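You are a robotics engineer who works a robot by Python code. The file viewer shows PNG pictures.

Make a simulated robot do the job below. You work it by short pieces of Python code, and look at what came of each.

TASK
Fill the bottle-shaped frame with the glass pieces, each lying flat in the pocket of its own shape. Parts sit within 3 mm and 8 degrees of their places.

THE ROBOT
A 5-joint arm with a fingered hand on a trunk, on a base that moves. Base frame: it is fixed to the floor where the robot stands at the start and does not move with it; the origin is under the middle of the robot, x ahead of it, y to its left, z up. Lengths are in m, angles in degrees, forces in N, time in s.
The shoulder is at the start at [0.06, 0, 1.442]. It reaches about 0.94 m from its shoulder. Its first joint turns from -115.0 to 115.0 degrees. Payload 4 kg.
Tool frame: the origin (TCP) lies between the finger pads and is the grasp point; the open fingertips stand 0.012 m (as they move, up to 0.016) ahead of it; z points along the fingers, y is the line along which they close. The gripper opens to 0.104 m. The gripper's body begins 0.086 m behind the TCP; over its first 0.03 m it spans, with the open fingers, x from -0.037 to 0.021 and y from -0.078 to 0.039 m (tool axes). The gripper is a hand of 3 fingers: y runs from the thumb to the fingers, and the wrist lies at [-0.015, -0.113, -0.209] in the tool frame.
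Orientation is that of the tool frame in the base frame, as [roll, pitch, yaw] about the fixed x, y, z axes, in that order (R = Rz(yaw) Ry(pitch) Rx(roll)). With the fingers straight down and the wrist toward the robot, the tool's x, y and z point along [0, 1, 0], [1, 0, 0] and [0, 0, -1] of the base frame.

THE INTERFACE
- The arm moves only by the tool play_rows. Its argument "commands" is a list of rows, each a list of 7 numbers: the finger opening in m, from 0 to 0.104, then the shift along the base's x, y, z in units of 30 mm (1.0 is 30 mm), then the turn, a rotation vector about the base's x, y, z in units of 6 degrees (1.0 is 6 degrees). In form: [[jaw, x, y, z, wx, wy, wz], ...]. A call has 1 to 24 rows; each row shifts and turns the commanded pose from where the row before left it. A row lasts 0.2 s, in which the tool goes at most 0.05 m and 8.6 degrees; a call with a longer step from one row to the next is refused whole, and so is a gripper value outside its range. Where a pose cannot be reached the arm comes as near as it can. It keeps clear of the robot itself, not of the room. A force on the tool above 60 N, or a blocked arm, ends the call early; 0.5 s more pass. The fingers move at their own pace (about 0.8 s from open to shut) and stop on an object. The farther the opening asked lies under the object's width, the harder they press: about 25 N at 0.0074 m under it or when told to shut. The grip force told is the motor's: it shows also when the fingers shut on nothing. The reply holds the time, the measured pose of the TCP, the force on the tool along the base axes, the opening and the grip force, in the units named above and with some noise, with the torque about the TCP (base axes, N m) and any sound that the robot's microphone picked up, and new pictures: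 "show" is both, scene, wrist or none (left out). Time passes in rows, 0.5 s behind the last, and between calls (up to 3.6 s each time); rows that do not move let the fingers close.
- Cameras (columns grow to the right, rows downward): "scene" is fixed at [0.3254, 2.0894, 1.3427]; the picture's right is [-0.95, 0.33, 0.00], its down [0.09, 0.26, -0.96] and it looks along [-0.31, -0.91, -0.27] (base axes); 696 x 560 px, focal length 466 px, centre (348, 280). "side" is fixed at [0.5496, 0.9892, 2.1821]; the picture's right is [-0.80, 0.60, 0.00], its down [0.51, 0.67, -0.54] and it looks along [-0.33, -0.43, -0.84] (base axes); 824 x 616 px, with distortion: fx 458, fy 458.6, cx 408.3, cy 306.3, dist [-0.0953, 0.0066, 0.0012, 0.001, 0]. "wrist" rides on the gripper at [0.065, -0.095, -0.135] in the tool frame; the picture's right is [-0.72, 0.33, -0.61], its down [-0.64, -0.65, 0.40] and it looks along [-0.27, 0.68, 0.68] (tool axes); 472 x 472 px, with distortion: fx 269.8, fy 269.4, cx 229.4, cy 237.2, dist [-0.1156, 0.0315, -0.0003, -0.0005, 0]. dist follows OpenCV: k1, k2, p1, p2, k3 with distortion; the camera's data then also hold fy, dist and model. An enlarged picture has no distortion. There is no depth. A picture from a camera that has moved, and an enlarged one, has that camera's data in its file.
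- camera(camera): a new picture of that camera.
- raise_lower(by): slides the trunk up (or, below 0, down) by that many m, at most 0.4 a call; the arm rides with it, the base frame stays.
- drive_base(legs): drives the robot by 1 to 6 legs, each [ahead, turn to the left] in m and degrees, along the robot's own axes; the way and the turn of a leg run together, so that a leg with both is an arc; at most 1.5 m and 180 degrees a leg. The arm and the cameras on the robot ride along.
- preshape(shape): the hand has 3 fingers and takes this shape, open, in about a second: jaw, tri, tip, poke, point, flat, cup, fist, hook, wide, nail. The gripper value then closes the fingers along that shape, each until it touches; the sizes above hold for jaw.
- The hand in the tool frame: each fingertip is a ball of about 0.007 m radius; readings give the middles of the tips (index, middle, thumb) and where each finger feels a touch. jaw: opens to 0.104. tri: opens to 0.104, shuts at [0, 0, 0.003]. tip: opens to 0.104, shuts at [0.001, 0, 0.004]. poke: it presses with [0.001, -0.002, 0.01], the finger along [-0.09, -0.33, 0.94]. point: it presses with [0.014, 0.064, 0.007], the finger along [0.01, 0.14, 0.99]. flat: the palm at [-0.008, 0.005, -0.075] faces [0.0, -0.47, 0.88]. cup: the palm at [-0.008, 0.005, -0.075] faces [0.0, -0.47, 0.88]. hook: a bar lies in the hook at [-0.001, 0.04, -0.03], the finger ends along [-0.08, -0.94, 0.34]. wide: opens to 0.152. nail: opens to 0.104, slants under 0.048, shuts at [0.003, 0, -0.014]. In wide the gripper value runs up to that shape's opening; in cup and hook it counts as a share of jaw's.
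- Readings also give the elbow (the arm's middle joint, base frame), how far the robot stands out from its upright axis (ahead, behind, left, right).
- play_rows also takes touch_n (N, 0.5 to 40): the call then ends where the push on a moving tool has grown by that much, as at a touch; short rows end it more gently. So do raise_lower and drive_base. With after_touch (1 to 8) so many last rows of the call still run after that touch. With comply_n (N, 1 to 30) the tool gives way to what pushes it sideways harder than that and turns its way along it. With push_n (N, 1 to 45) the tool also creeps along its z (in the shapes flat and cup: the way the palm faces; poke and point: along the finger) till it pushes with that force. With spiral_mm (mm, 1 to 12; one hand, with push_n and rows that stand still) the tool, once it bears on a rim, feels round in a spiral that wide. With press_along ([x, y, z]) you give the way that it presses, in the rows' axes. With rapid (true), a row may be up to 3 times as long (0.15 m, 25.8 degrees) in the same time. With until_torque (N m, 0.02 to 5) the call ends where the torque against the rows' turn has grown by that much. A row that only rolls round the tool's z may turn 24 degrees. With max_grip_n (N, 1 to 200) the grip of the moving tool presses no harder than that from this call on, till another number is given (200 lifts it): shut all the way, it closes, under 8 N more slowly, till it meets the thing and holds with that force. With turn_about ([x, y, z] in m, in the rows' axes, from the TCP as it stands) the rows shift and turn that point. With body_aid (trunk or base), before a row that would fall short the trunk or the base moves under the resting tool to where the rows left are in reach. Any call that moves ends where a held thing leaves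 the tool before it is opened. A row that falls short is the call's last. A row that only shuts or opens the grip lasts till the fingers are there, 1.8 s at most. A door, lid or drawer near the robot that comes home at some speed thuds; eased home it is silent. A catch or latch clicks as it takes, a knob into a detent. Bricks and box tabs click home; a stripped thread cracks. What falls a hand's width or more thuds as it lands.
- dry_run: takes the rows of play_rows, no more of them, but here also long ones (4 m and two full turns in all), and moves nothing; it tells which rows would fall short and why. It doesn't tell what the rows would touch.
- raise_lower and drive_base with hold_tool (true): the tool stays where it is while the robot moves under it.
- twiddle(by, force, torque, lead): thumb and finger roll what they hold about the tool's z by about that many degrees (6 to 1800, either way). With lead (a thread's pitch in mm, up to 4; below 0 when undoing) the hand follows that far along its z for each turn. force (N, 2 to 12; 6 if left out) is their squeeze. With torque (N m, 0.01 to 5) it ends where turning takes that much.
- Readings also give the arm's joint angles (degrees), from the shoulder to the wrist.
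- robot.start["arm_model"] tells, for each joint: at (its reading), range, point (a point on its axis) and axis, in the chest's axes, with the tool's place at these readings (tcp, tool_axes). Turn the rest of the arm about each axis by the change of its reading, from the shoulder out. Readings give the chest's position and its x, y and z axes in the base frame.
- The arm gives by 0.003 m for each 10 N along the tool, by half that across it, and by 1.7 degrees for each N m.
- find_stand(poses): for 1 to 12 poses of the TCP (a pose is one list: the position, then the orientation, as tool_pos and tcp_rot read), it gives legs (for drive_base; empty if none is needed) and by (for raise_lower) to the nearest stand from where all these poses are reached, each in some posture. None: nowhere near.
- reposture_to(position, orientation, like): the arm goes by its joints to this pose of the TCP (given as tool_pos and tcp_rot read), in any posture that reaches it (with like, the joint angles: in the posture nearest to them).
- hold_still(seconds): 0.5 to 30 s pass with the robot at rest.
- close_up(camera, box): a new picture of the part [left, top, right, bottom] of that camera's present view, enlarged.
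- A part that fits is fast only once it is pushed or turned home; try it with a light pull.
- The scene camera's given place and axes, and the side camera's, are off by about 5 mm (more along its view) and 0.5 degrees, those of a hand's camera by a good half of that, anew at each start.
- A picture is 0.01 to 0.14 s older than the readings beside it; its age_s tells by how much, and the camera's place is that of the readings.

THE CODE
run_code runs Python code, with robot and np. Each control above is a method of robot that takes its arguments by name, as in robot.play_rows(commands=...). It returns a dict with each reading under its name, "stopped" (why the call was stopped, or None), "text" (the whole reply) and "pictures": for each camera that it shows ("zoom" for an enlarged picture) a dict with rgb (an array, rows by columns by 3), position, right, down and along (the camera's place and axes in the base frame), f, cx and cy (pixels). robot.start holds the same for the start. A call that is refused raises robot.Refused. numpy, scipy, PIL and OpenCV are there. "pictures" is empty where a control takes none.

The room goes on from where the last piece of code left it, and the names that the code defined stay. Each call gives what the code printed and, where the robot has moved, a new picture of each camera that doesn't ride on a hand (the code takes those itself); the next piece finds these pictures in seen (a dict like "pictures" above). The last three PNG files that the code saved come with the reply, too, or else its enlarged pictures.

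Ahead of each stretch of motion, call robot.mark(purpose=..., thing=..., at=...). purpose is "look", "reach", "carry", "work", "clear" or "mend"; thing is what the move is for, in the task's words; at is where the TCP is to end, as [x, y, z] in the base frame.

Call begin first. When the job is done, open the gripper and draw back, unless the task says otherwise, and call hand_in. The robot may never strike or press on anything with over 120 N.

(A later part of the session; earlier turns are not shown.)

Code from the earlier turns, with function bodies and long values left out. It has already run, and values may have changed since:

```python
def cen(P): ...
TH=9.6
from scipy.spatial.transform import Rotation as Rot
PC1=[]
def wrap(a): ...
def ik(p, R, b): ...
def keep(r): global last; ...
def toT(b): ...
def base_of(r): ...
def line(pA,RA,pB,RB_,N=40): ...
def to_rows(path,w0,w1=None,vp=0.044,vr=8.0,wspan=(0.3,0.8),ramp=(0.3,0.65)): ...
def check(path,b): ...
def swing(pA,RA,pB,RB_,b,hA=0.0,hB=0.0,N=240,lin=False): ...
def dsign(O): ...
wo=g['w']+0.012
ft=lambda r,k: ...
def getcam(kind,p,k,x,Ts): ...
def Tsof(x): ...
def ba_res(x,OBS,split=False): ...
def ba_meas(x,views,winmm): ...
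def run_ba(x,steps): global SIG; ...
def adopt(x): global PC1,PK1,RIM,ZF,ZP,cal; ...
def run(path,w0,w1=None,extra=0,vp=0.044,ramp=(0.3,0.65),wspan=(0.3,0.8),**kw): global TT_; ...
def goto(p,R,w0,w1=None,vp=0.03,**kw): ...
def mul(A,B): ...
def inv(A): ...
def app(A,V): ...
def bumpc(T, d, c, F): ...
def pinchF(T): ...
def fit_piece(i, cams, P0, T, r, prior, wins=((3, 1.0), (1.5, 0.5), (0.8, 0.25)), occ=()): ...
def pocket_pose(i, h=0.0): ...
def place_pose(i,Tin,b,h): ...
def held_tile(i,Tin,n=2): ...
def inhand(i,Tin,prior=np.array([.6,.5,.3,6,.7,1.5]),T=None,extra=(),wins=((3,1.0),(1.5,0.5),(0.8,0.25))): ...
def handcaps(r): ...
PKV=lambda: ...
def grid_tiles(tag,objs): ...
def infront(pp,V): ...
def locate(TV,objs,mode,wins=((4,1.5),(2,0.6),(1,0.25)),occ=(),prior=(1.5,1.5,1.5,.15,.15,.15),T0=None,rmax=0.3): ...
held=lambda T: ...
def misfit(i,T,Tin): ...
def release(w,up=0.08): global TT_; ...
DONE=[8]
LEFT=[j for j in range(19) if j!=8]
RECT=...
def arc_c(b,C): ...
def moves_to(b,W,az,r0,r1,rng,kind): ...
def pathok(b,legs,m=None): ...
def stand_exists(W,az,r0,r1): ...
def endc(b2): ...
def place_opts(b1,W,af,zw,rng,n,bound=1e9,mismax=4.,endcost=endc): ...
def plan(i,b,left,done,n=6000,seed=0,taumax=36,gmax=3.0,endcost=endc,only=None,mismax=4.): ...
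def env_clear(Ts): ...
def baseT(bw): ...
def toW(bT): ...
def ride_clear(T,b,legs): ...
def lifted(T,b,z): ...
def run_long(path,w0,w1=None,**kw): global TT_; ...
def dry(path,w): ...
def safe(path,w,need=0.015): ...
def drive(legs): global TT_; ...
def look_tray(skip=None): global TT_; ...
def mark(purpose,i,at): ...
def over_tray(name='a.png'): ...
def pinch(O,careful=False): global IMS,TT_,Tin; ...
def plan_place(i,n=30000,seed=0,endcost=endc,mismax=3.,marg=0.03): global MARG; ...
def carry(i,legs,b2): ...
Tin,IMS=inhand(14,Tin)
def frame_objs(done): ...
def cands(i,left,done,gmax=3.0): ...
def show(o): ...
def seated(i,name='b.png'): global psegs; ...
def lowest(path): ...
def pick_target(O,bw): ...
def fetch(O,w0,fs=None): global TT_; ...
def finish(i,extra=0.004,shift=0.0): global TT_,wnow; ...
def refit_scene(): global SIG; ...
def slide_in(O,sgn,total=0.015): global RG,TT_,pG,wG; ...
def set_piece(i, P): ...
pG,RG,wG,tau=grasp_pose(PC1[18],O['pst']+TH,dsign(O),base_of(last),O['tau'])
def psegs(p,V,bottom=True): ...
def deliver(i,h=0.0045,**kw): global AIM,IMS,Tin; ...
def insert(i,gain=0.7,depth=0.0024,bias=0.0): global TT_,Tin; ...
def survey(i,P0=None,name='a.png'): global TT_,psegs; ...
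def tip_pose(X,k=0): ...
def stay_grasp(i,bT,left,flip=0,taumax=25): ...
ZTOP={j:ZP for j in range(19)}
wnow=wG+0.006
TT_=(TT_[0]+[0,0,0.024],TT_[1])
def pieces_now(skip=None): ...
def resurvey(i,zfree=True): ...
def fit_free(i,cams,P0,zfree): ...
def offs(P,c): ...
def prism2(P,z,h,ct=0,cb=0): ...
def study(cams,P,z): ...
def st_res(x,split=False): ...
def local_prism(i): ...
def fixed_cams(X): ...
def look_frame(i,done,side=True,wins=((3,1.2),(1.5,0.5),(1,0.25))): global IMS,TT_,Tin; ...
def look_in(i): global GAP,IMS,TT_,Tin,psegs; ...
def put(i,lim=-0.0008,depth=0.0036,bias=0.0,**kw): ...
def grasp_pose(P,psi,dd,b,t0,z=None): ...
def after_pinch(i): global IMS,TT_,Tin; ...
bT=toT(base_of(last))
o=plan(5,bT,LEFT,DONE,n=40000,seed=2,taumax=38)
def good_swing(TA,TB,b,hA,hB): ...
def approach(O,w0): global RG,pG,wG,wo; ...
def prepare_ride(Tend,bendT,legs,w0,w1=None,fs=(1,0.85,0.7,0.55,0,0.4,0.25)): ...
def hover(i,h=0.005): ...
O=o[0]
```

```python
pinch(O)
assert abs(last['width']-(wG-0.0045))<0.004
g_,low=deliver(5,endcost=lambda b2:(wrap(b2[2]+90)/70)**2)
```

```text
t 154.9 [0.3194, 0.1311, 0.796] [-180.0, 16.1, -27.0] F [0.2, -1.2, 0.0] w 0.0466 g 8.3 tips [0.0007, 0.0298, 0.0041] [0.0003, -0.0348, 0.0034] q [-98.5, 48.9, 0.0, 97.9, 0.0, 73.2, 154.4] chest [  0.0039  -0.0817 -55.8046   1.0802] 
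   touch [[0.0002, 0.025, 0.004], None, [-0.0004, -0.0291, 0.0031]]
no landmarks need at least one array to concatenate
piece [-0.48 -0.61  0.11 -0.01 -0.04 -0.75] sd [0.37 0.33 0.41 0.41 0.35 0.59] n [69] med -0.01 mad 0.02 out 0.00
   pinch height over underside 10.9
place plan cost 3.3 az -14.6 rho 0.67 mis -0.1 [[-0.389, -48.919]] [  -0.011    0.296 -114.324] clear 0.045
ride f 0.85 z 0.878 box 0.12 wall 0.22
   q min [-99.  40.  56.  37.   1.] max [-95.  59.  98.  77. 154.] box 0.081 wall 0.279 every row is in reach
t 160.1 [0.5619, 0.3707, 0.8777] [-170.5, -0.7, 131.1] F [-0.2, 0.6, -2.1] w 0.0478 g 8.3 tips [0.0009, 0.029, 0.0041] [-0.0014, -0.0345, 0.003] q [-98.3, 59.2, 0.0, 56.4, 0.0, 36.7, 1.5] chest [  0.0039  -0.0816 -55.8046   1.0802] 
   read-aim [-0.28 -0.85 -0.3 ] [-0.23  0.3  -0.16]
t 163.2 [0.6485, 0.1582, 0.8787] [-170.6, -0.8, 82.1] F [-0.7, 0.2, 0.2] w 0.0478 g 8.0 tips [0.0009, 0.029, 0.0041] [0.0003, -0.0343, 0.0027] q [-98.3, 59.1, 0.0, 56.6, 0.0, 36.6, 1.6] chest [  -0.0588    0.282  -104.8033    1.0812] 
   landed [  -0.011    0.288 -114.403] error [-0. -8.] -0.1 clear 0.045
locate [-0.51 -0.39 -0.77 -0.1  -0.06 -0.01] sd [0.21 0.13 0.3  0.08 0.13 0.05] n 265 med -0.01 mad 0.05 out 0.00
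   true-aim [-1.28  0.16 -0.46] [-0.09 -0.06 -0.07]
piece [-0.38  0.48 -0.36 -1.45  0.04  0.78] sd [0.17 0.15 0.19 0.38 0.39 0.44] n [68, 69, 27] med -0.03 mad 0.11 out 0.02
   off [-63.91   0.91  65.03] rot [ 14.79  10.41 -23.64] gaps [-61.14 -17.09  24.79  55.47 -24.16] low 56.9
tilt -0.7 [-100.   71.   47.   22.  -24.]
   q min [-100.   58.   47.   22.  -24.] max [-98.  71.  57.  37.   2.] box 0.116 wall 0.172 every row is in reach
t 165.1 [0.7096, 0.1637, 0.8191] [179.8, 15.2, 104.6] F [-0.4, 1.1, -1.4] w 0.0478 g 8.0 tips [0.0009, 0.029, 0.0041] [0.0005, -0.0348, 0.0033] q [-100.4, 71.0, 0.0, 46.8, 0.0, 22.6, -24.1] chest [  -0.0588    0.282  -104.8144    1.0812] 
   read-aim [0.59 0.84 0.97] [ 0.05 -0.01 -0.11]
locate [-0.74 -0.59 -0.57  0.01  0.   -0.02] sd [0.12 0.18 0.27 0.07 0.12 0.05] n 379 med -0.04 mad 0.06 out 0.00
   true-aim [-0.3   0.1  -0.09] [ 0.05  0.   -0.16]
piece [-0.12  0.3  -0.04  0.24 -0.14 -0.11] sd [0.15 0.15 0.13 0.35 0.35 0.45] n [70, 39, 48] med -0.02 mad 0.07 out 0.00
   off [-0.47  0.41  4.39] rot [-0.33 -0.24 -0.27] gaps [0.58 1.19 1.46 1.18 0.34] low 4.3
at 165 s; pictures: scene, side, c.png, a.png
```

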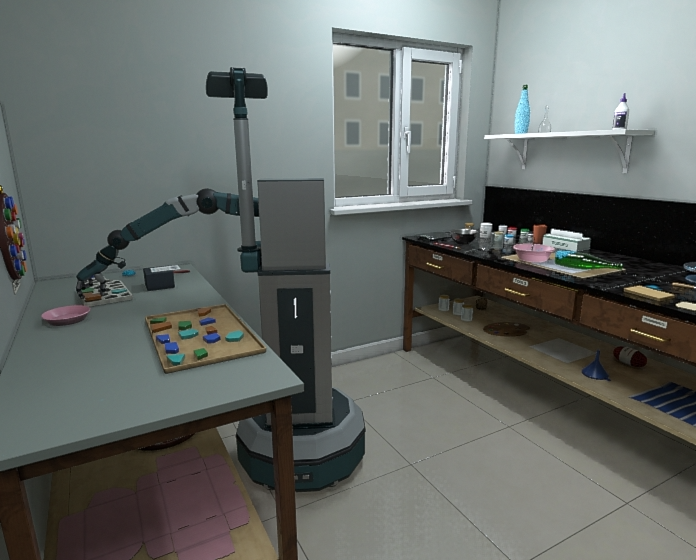

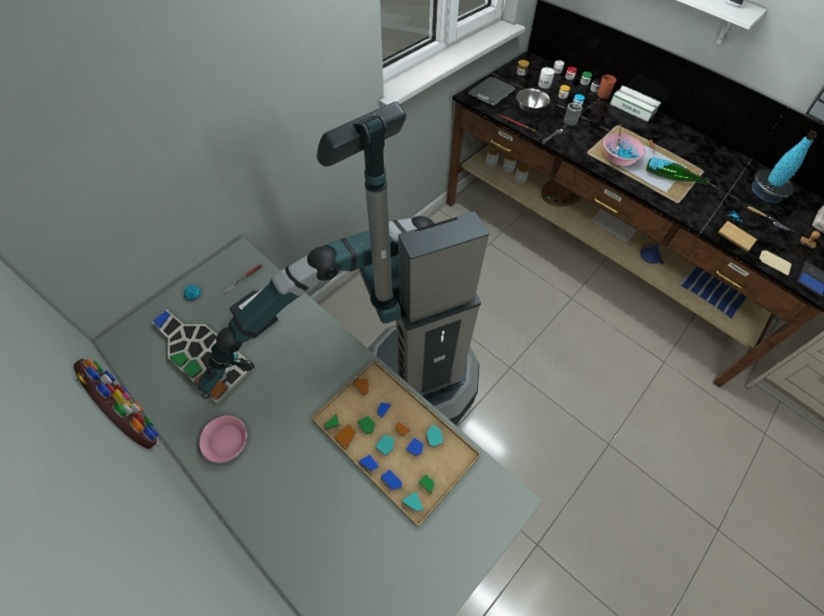

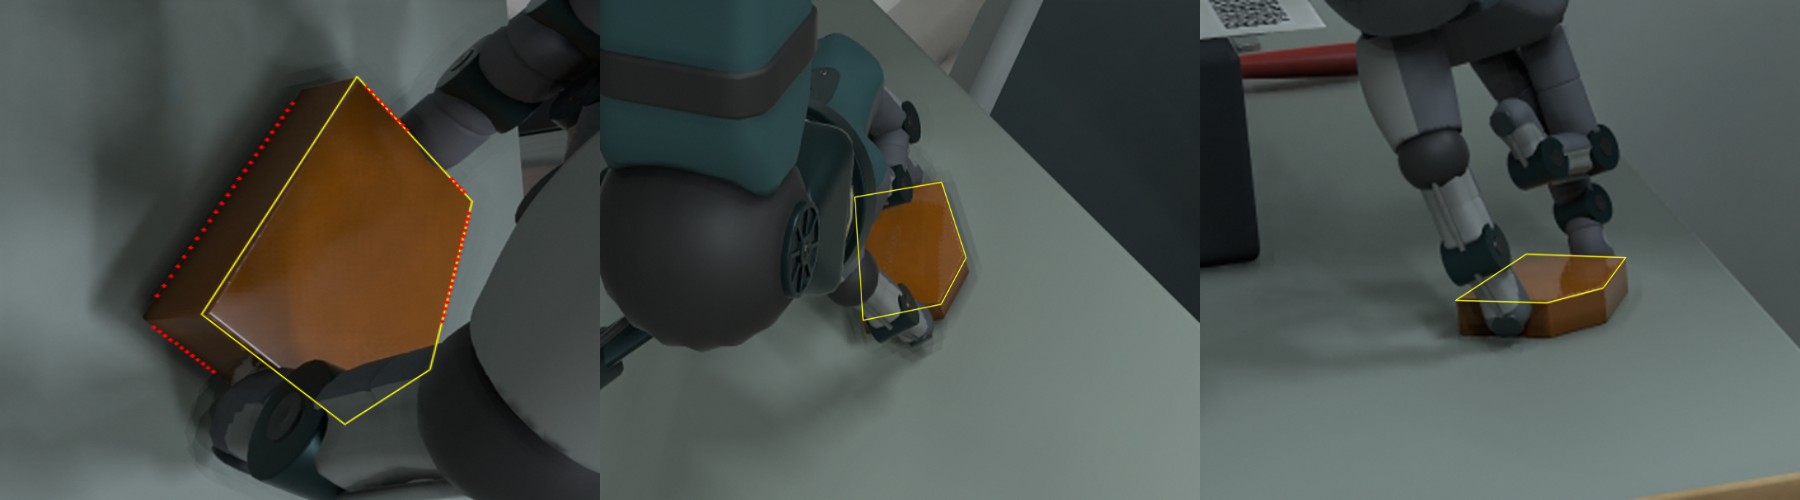

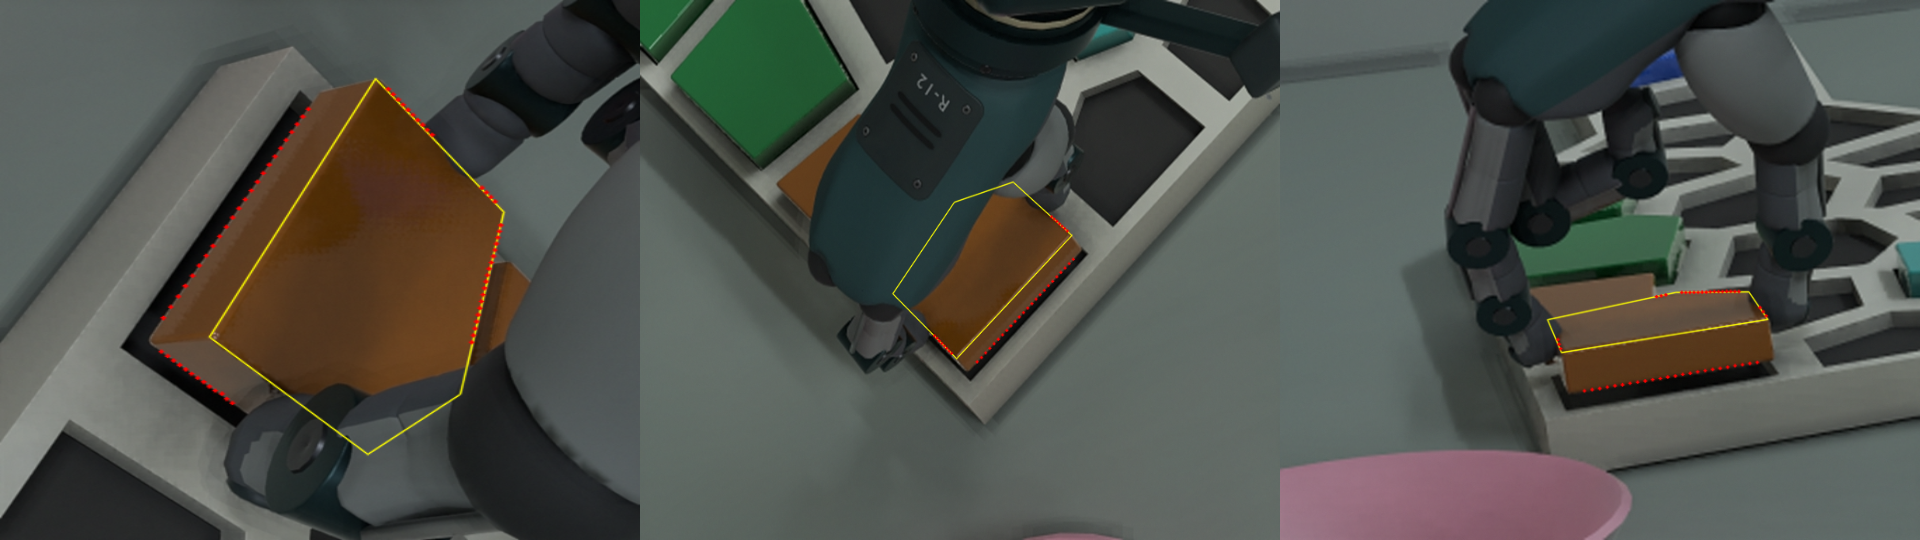

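```python
put(5)
if 5 in DONE:
    bT=toT(base_of(last))
    o=plan(6,bT,LEFT,DONE,n=20000,gmax=3.5,taumax=40,only=lambda g:abs(wrap(2*(g['al']-90))/2)<45)
    for x in o[:3]: show(x)
```

```text
insert [ 0.38 -0.38 -8.04] [-0.  0.  0.] tilt -0.5
t 167.1 [0.7096, 0.1628, 0.8117] [179.8, 15.2, 104.6] F [0.4, 0.3, 0.4] w 0.0478 g 7.9 tips [0.0009, 0.029, 0.0041] [0.0003, -0.0346, 0.0032] q [-100.4, 72.0, 0.0, 45.9, 0.0, 22.5, -24.1] chest [  -0.0589    0.282  -104.8159    1.0812] STOP stopped in row 7: the force on the tool changed by as much as was asked; the commanded pose now lies on the row's line, as far along as the tool got
locate [ 0.06 -0.32 -0.42 -0.03  0.01 -0.08] sd [0.13 0.24 0.3  0.07 0.13 0.06] n 330 med -0.04 mad 0.05 out 0.00
piece [-0.    0.03  0.25  0.04  0.    0.17] sd [0.18 0.26 0.17 0.6  0.36 0.59] n [26, 15, 44] med -0.03 mad 0.07 out 0.00
   off [ 0.14 -0.1  -2.44] rot [-0.3  -0.15 -0.13] gaps [1.03 0.9  0.78 0.79 1.06] low -2.5
highest corner -2.2 gap 0.78
t 169.5 [0.7118, 0.1646, 0.8784] [179.7, 15.2, 104.6] F [-0.5, 0.5, 0.3] w 0.058 g 0.1 tips [0.0, 0.0351, 0.0037] [-0.0002, -0.0366, 0.0028] q [-100.5, 65.7, 0.0, 47.1, 0.0, 27.5, -24.0] chest [  -0.0588    0.282  -104.8159    1.0812] 
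seated? shift [0.4 0.1 0.9] tilt [ 0.3 -0.   0.2] [65, 46]
p6 cost 21.0 g 1.9(a24 off2 vm12 cl25) tau 34 flip 0 psf -76 az -48/-40 rho 0.65/0.66 mis 0.0 [[0.0, 44.94], [-0.85, -27.4]] [ -0.11   1.12 -96.87] [[0.6, 35.26]] [  0.     0.54 -61.61]
      room index/thumb [21.3 14.8]
p6 cost 21.1 g 1.8(a24 off1 vm8 cl24) tau 38 flip 0 psf -76 az -45/-37 rho 0.64/0.65 mis 0.0 [[0.0, 21.27], [-0.82, 27.86]] [ -0.16   1.08 -65.28] [[0.59, -17.82]] [ -0.     0.51 -83.11]
      room index/thumb [18.  11.6]
p6 cost 21.3 g 1.7(a24 off0 vm9 cl24) tau 33 flip 0 psf -76 az -49/-40 rho 0.59/0.66 mis 0.0 [[0.23, 45.94], [-1.04, -38.92]] [  -0.05    1.08 -107.39] [[0.56, 47.47]] [  0.01   0.54 -59.93]
      room index/thumb [19.1 12.7]
at 170 s; pictures: scene, side, a.png, b.png
```

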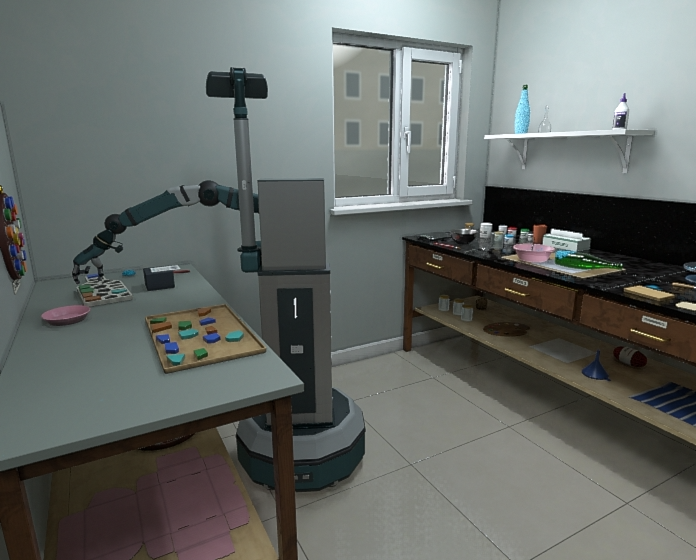

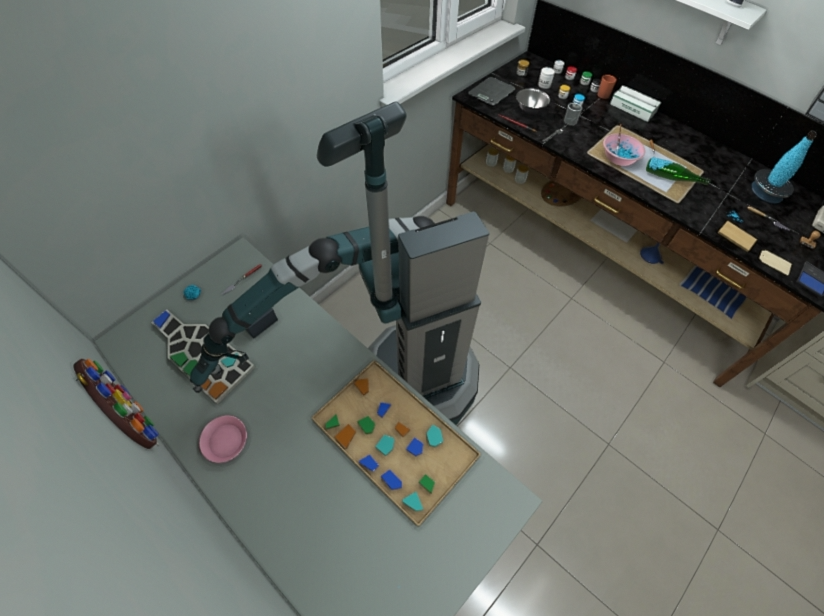

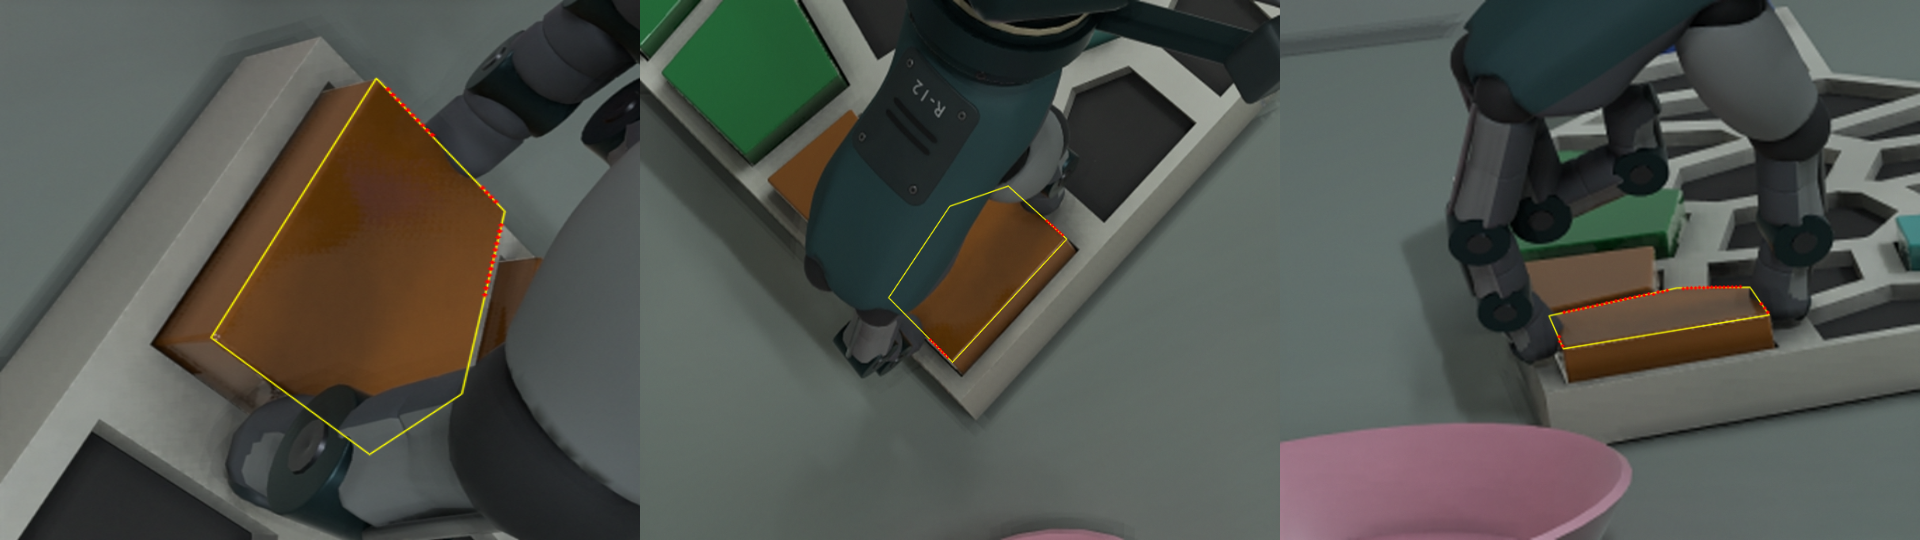

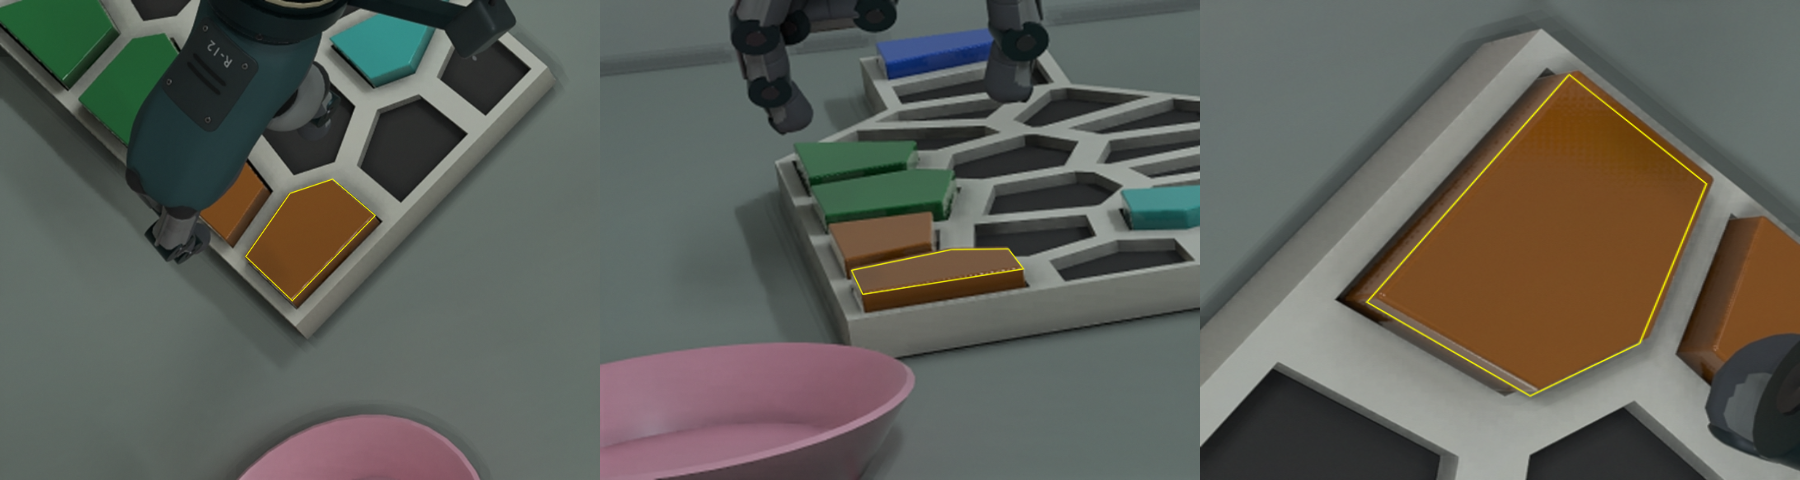

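```python
O=o[1];print(O['g']['d'],O['g']['vm']);fetch(O,wnow)
```

```text
0.002 0.008387127239718486
ride as is, box 0.15 wall 0.14
t 175.0 [0.2608, 1.5372, 0.8781] [180.0, 15.1, 153.3] F [0.0, -0.3, 0.2] w 0.058 g 0.1 tips [0.0, 0.0351, 0.0037] [-0.0002, -0.0366, 0.0028] q [-100.4, 65.6, 0.0, 47.2, 0.0, 27.4, -24.1] chest [ -0.3367   1.0383 -56.0604   1.082 ] 
   landed [ -0.159   1.08  -65.66 ] error [ 3. -2.] -0.4 clear 0.145
grasp tau 37.8 w 50.4 open 62.4 [-20.  72.  58.  -1.  52.]
   q min [-100.   63.   47.    0.  -24.] max [-20.  70.  61.  28.  52.] box 0.451 wall 0.236 every row is in reach
t 180.2 [0.3714, 0.5485, 0.814] [179.7, -38.0, 15.3] F [-0.4, 0.7, -0.3] w 0.0627 g 0.1 tips [0.0005, 0.0378, 0.0044] [-0.0001, -0.0391, 0.0031] q [-20.3, 69.1, 0.0, 60.7, 0.0, -0.9, 52.2] chest [ -0.3371   1.0384 -56.0557   1.082 ] 
locate [ 0.02  0.7  -0.68 -0.08  0.05  0.01] sd [0.11 0.07 0.2  0.07 0.1  0.05] n 410 med 0.05 mad 0.11 out 0.01
   true-aim [-1.47  3.55 -1.61]
at 180 s; pictures: scene, side, a.png
```

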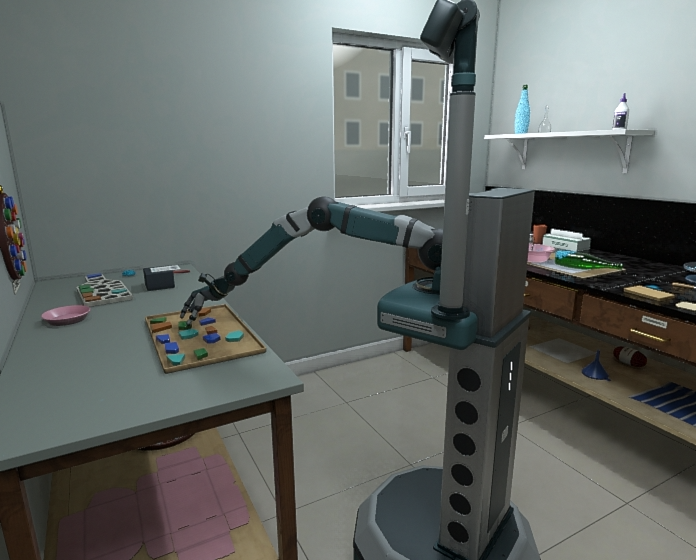

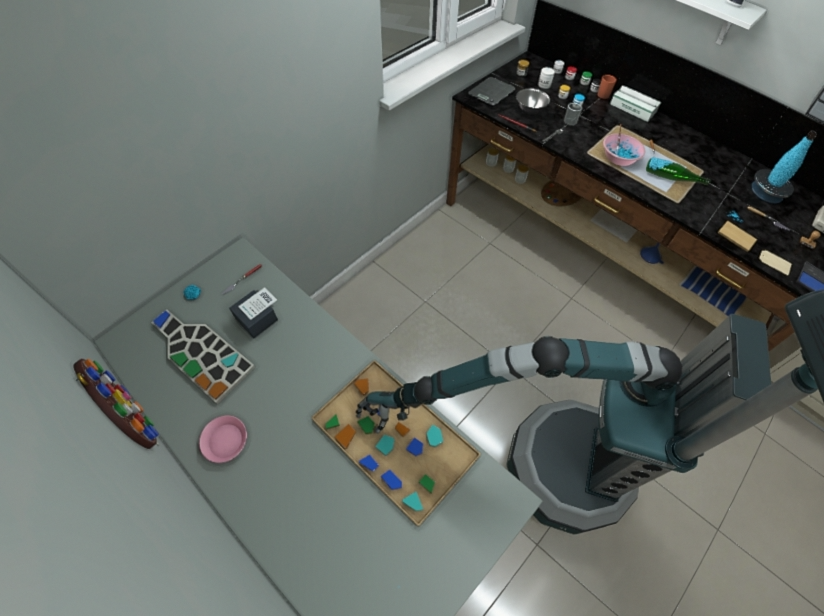

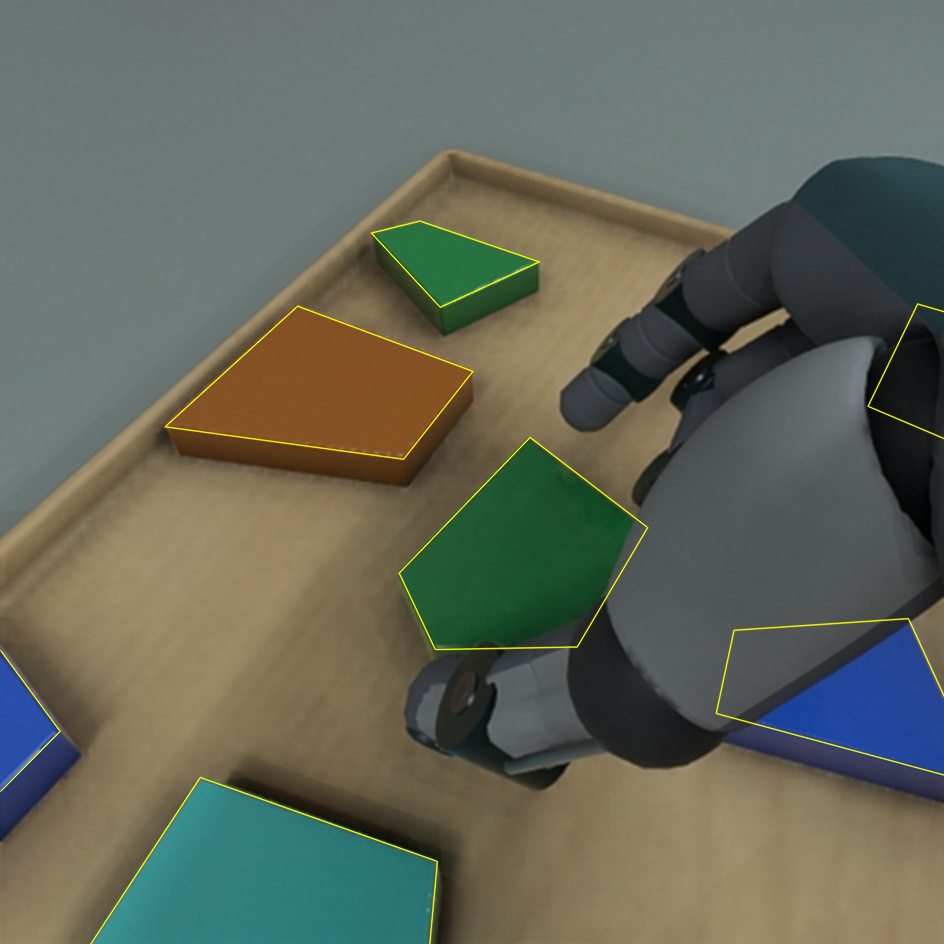

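```python
import inspect
pinch(O,careful=True)
print(last['opening'] if 'opening' in last else last.keys(), wG)
```

```text
t 181.1 [0.3731, 0.5441, 0.8008] [-179.5, -37.5, 14.6] F [-0.2, -0.4, -1.0] w 0.0627 g 0.1 tips [0.0005, 0.0378, 0.0044] [-0.0001, -0.0391, 0.0031] q [-20.1, 71.8, 0.0, 57.2, 0.0, 0.5, 52.3] chest [ -0.3368   1.0383 -56.0604   1.082 ] 
locate [ 0.77  0.22 -0.67 -0.05  0.04 -0.01] sd [0.11 0.07 0.19 0.07 0.1  0.05] n 375 med 0.06 mad 0.09 out 0.02
   true-aim [ 0.93 -0.89  0.5 ]
t 182.8 [0.3727, 0.5442, 0.8009] [-179.6, -37.6, 14.5] F [-0.8, -0.2, -0.3] w 0.0446 g 8.1 tips [0.0003, 0.0271, 0.0028] [0.0005, -0.0329, 0.0036] q [-20.1, 71.7, 0.0, 57.4, 0.0, 0.3, 52.3] chest [ -0.3369   1.0384 -56.0604   1.082 ] 
   touch [[0.0018, 0.0234, 0.0057], None, [0.0021, -0.0264, 0.0035]]
locate [ 0.66  0.78 -0.9  -0.07  0.01  0.07] sd [0.13 0.07 0.2  0.08 0.1  0.05] n 318 med 0.06 mad 0.08 out 0.00
   true-aim [ 0.49 -0.73  0.34]
piece [-1.22  0.38 -0.16 -0.21 -0.03 -0.12] sd [0.13 0.08 0.13 0.39 0.28 0.39] n [66, 76, 44] med -0.00 mad 0.06 out 0.01
   pinch height over underside 11.2
dict_keys(['stopped', 'text', 'time_s', 'tool_pos', 'tcp_rot', 'force', 'wrist_torque', 'width', 'grip_force', 'shape', 'fingertips', 'touch', 'joint angles', 'elbow', "joints allow a turn about the tool's z of", 'trunk travel left (down, up)', 'robot x, y, heading', 'stands out', 'chest position', 'chest axes', 'pictures']) 0.05035909433581992
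at 183 s; pictures: scene, side, c.png
```

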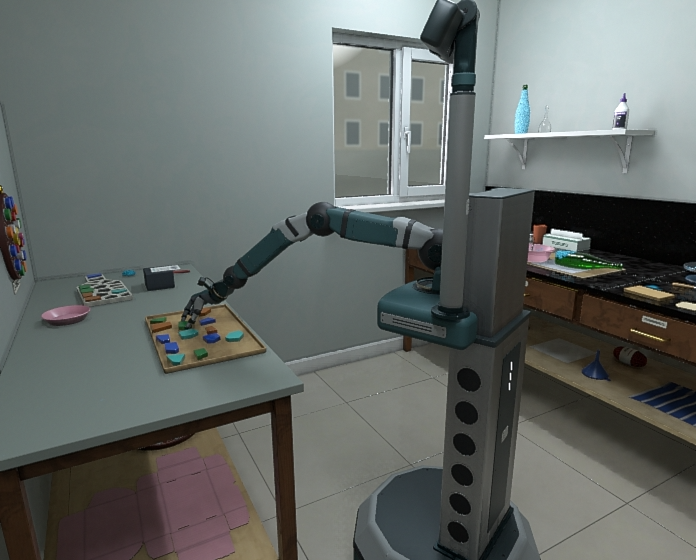

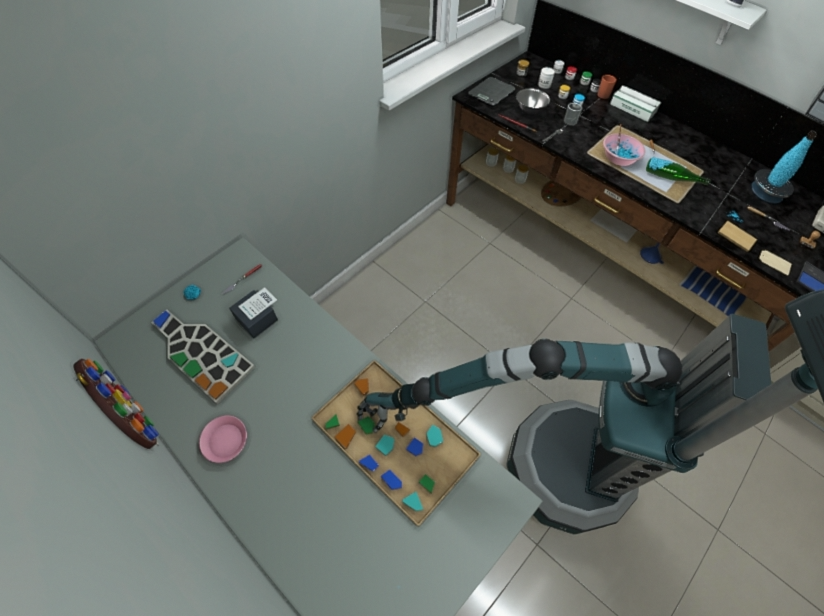

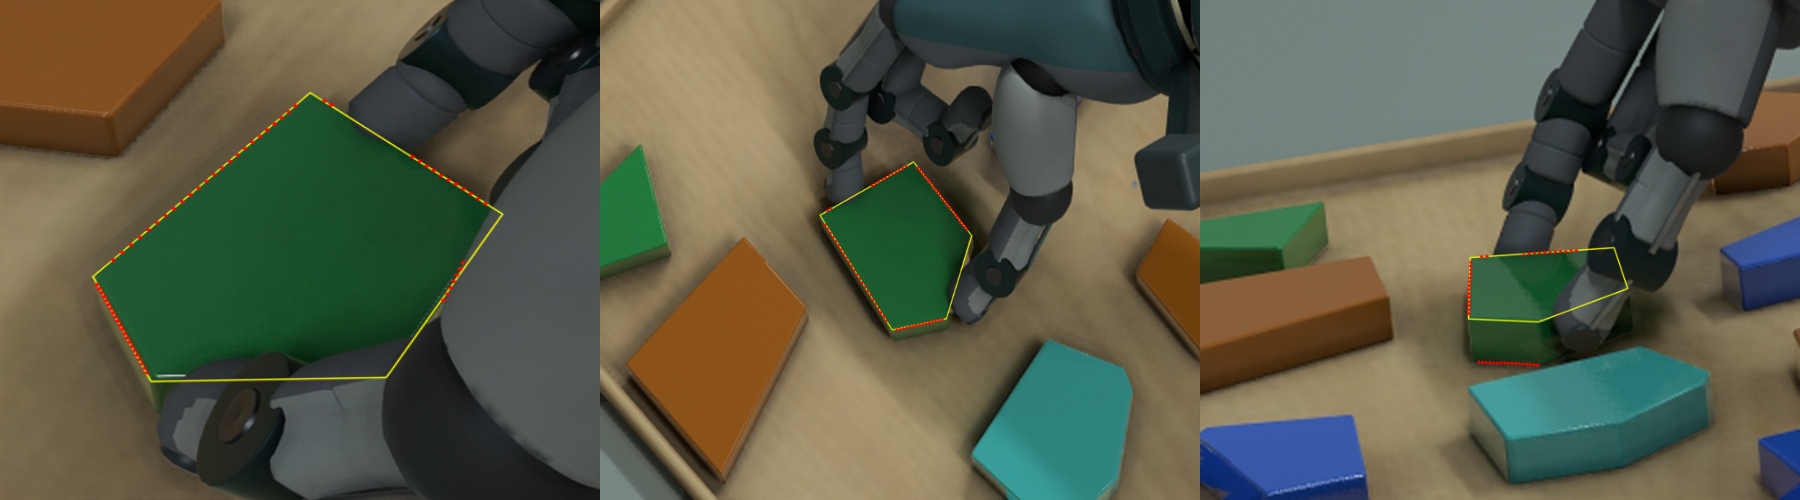

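```python
g_,low=deliver(6)
```

```text
place plan cost 3.5 az -37.0 rho 0.66 mis 0.1 [[0.587, -18.367]] [ -0.006   0.516 -84.027] clear 0.036
ride f 1 z 0.878 box 0.10 wall 0.20
   q min [-47.  64.  50.   0.  52.] max [-20.  72.  60.  11.  52.] box 0.451 wall 0.245 every row is in reach
t 185.7 [0.5275, 0.8916, 0.8803] [-179.6, -37.9, 41.2] F [1.3, 0.3, 0.1] w 0.0425 g 8.3 tips [-0.0004, 0.0275, 0.0042] [-0.0003, -0.0323, 0.0033] q [-46.8, 68.1, 0.0, 50.5, 0.0, 10.6, 52.6] chest [ -0.3369   1.0384 -56.0604   1.082 ] 
   read-aim [ 0.35 -1.48  2.3 ] [ 0.15 -0.07 -0.22]
t 189.0 [0.6827, 0.103, 0.8816] [-179.8, -38.0, 23.2] F [-0.3, -0.2, -1.0] w 0.0433 g 7.6 tips [-0.0003, 0.0263, 0.0041] [-0.0009, -0.0325, 0.0025] q [-46.8, 68.3, 0.0, 50.2, 0.0, 10.8, 52.5] chest [ -0.0907   0.5113 -74.1876   1.082 ] 
   landed [ -0.004   0.519 -83.788] error [2. 3.] 0.2 clear 0.034
locate [ 0.02  0.31 -1.14 -0.02 -0.02  0.03] sd [0.2  0.16 0.32 0.11 0.12 0.07] n 195 med -0.05 mad 0.06 out 0.00
   true-aim [-0.82 -0.8  -0.59] [-0.01  0.02 -0.  ]
piece [ 0.17  0.62 -0.32 -2.13 -0.47  0.67] sd [0.16 0.1  0.18 0.8  0.42 0.52] n [61, 70, 39] med -0.10 mad 0.16 out 0.08
   off [ 1.35  5.23 66.17] rot [-1.3   1.59  0.7 ] gaps [-1.98  3.39  6.03 -1.5  -4.53] low 65.4
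tilt -2.0 [-46.  76.  46.   8.  53.]
   q min [-47.  68.  46.   8.  52.] max [-46.  76.  51.  10.  53.] box 0.050 wall 0.219 every row is in reach
t 190.7 [0.6824, 0.0972, 0.8175] [-179.1, -38.0, 22.2] F [-0.8, 0.5, -0.6] w 0.0437 g 7.8 tips [-0.0001, 0.0282, 0.0039] [0.0004, -0.0326, 0.0029] q [-46.5, 75.8, 0.0, 45.6, 0.0, 8.0, 52.9] chest [ -0.0908   0.5101 -74.2584   1.0815] 
   read-aim [ 0.69 -0.33  0.01] [-0.01 -0.03  0.14]
locate [-0.08  0.14 -0.67  0.01 -0.06 -0.01] sd [0.09 0.09 0.27 0.06 0.11 0.03] n 342 med -0.02 mad 0.06 out 0.00
   true-aim [ 0.38 -0.16 -0.81] [-0.03 -0.11  0.09]
piece [ 0.6   0.27  0.15  1.64  0.35 -0.59] sd [0.14 0.08 0.15 0.61 0.33 0.4 ] n [78, 68, 43] med 0.01 mad 0.10 out 0.04
   off [ 1.14 -0.45  3.94] rot [ 0.17  0.35 -0.51] gaps [ 2.    1.77  0.32 -0.26  0.96] low 3.8
at 191 s; pictures: scene, side, a.png
```

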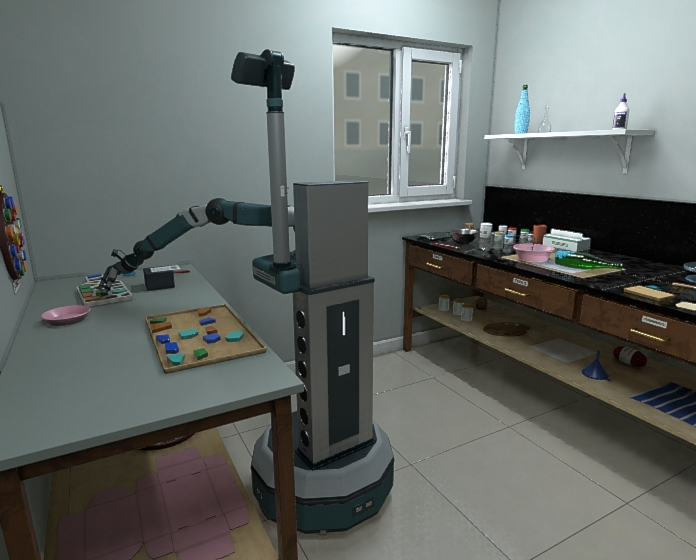

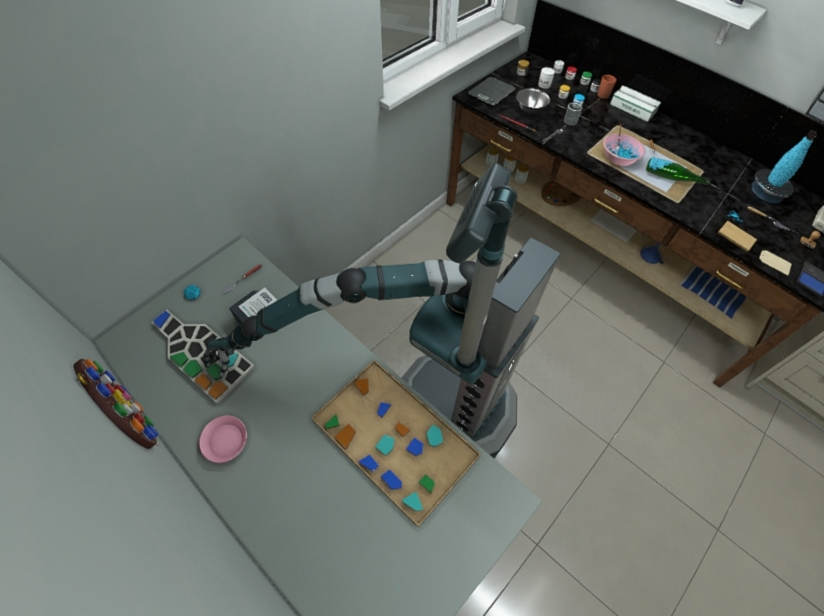

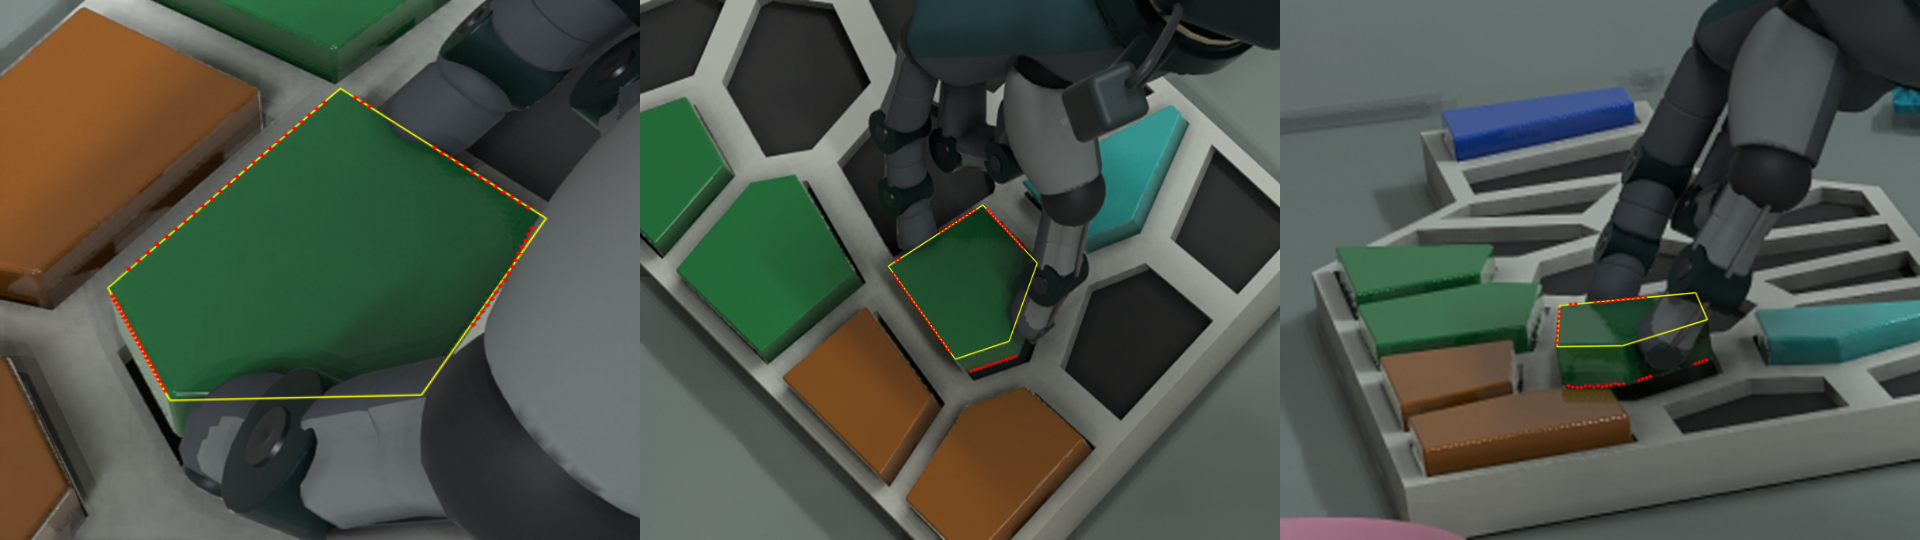

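```python
put(6)
```

```text
insert [-0.9   0.48 -7.95] [-0.49  0.42  0.51] tilt -0.8
t 192.7 [0.6814, 0.0978, 0.8103] [-179.2, -37.4, 22.8] F [-0.4, -0.6, 1.0] w 0.0442 g 7.9 tips [-0.0004, 0.0265, 0.0043] [0.0004, -0.0326, 0.0029] q [-46.5, 76.8, 0.0, 44.6, 0.0, 8.5, 52.2] chest [ -0.091    0.5102 -74.2584   1.0815] STOP stopped in row 7: the force on the tool changed by as much as was asked; the commanded pose now lies on the row's line, as far along as the tool got
locate [ 0.24 -0.01 -0.28 -0.03 -0.02 -0.06] sd [0.09 0.1  0.27 0.06 0.11 0.03] n 331 med -0.02 mad 0.06 out 0.00
piece [-0.36 -0.06 -0.04 -0.36 -0.2   0.12] sd [0.15 0.08 0.21 0.76 0.48 0.36] n [76, 53, 18] med -0.02 mad 0.08 out 0.01
   off [ 0.2  -0.12 -2.61] rot [-0.48  1.2   0.11] gaps [1.16 1.11 0.82 0.73 1.  ] low -3.0
highest corner -2.0 gap 0.73
t 195.3 [0.6812, 0.0973, 0.8789] [-179.2, -37.4, 22.8] F [0.0, -0.6, -1.0] w 0.0543 g 0.0 tips [-0.0005, 0.034, 0.0034] [0.0004, -0.0361, 0.003] q [-46.5, 68.4, 0.0, 49.6, 0.0, 12.0, 52.2] chest [ -0.0909   0.5102 -74.2584   1.0815] 
seated? shift [0.6 0.9 0.7] tilt [-0.2  0.1  0.3] [44, 35]
at 195 s; pictures: scene, side, a.png, b.png
```

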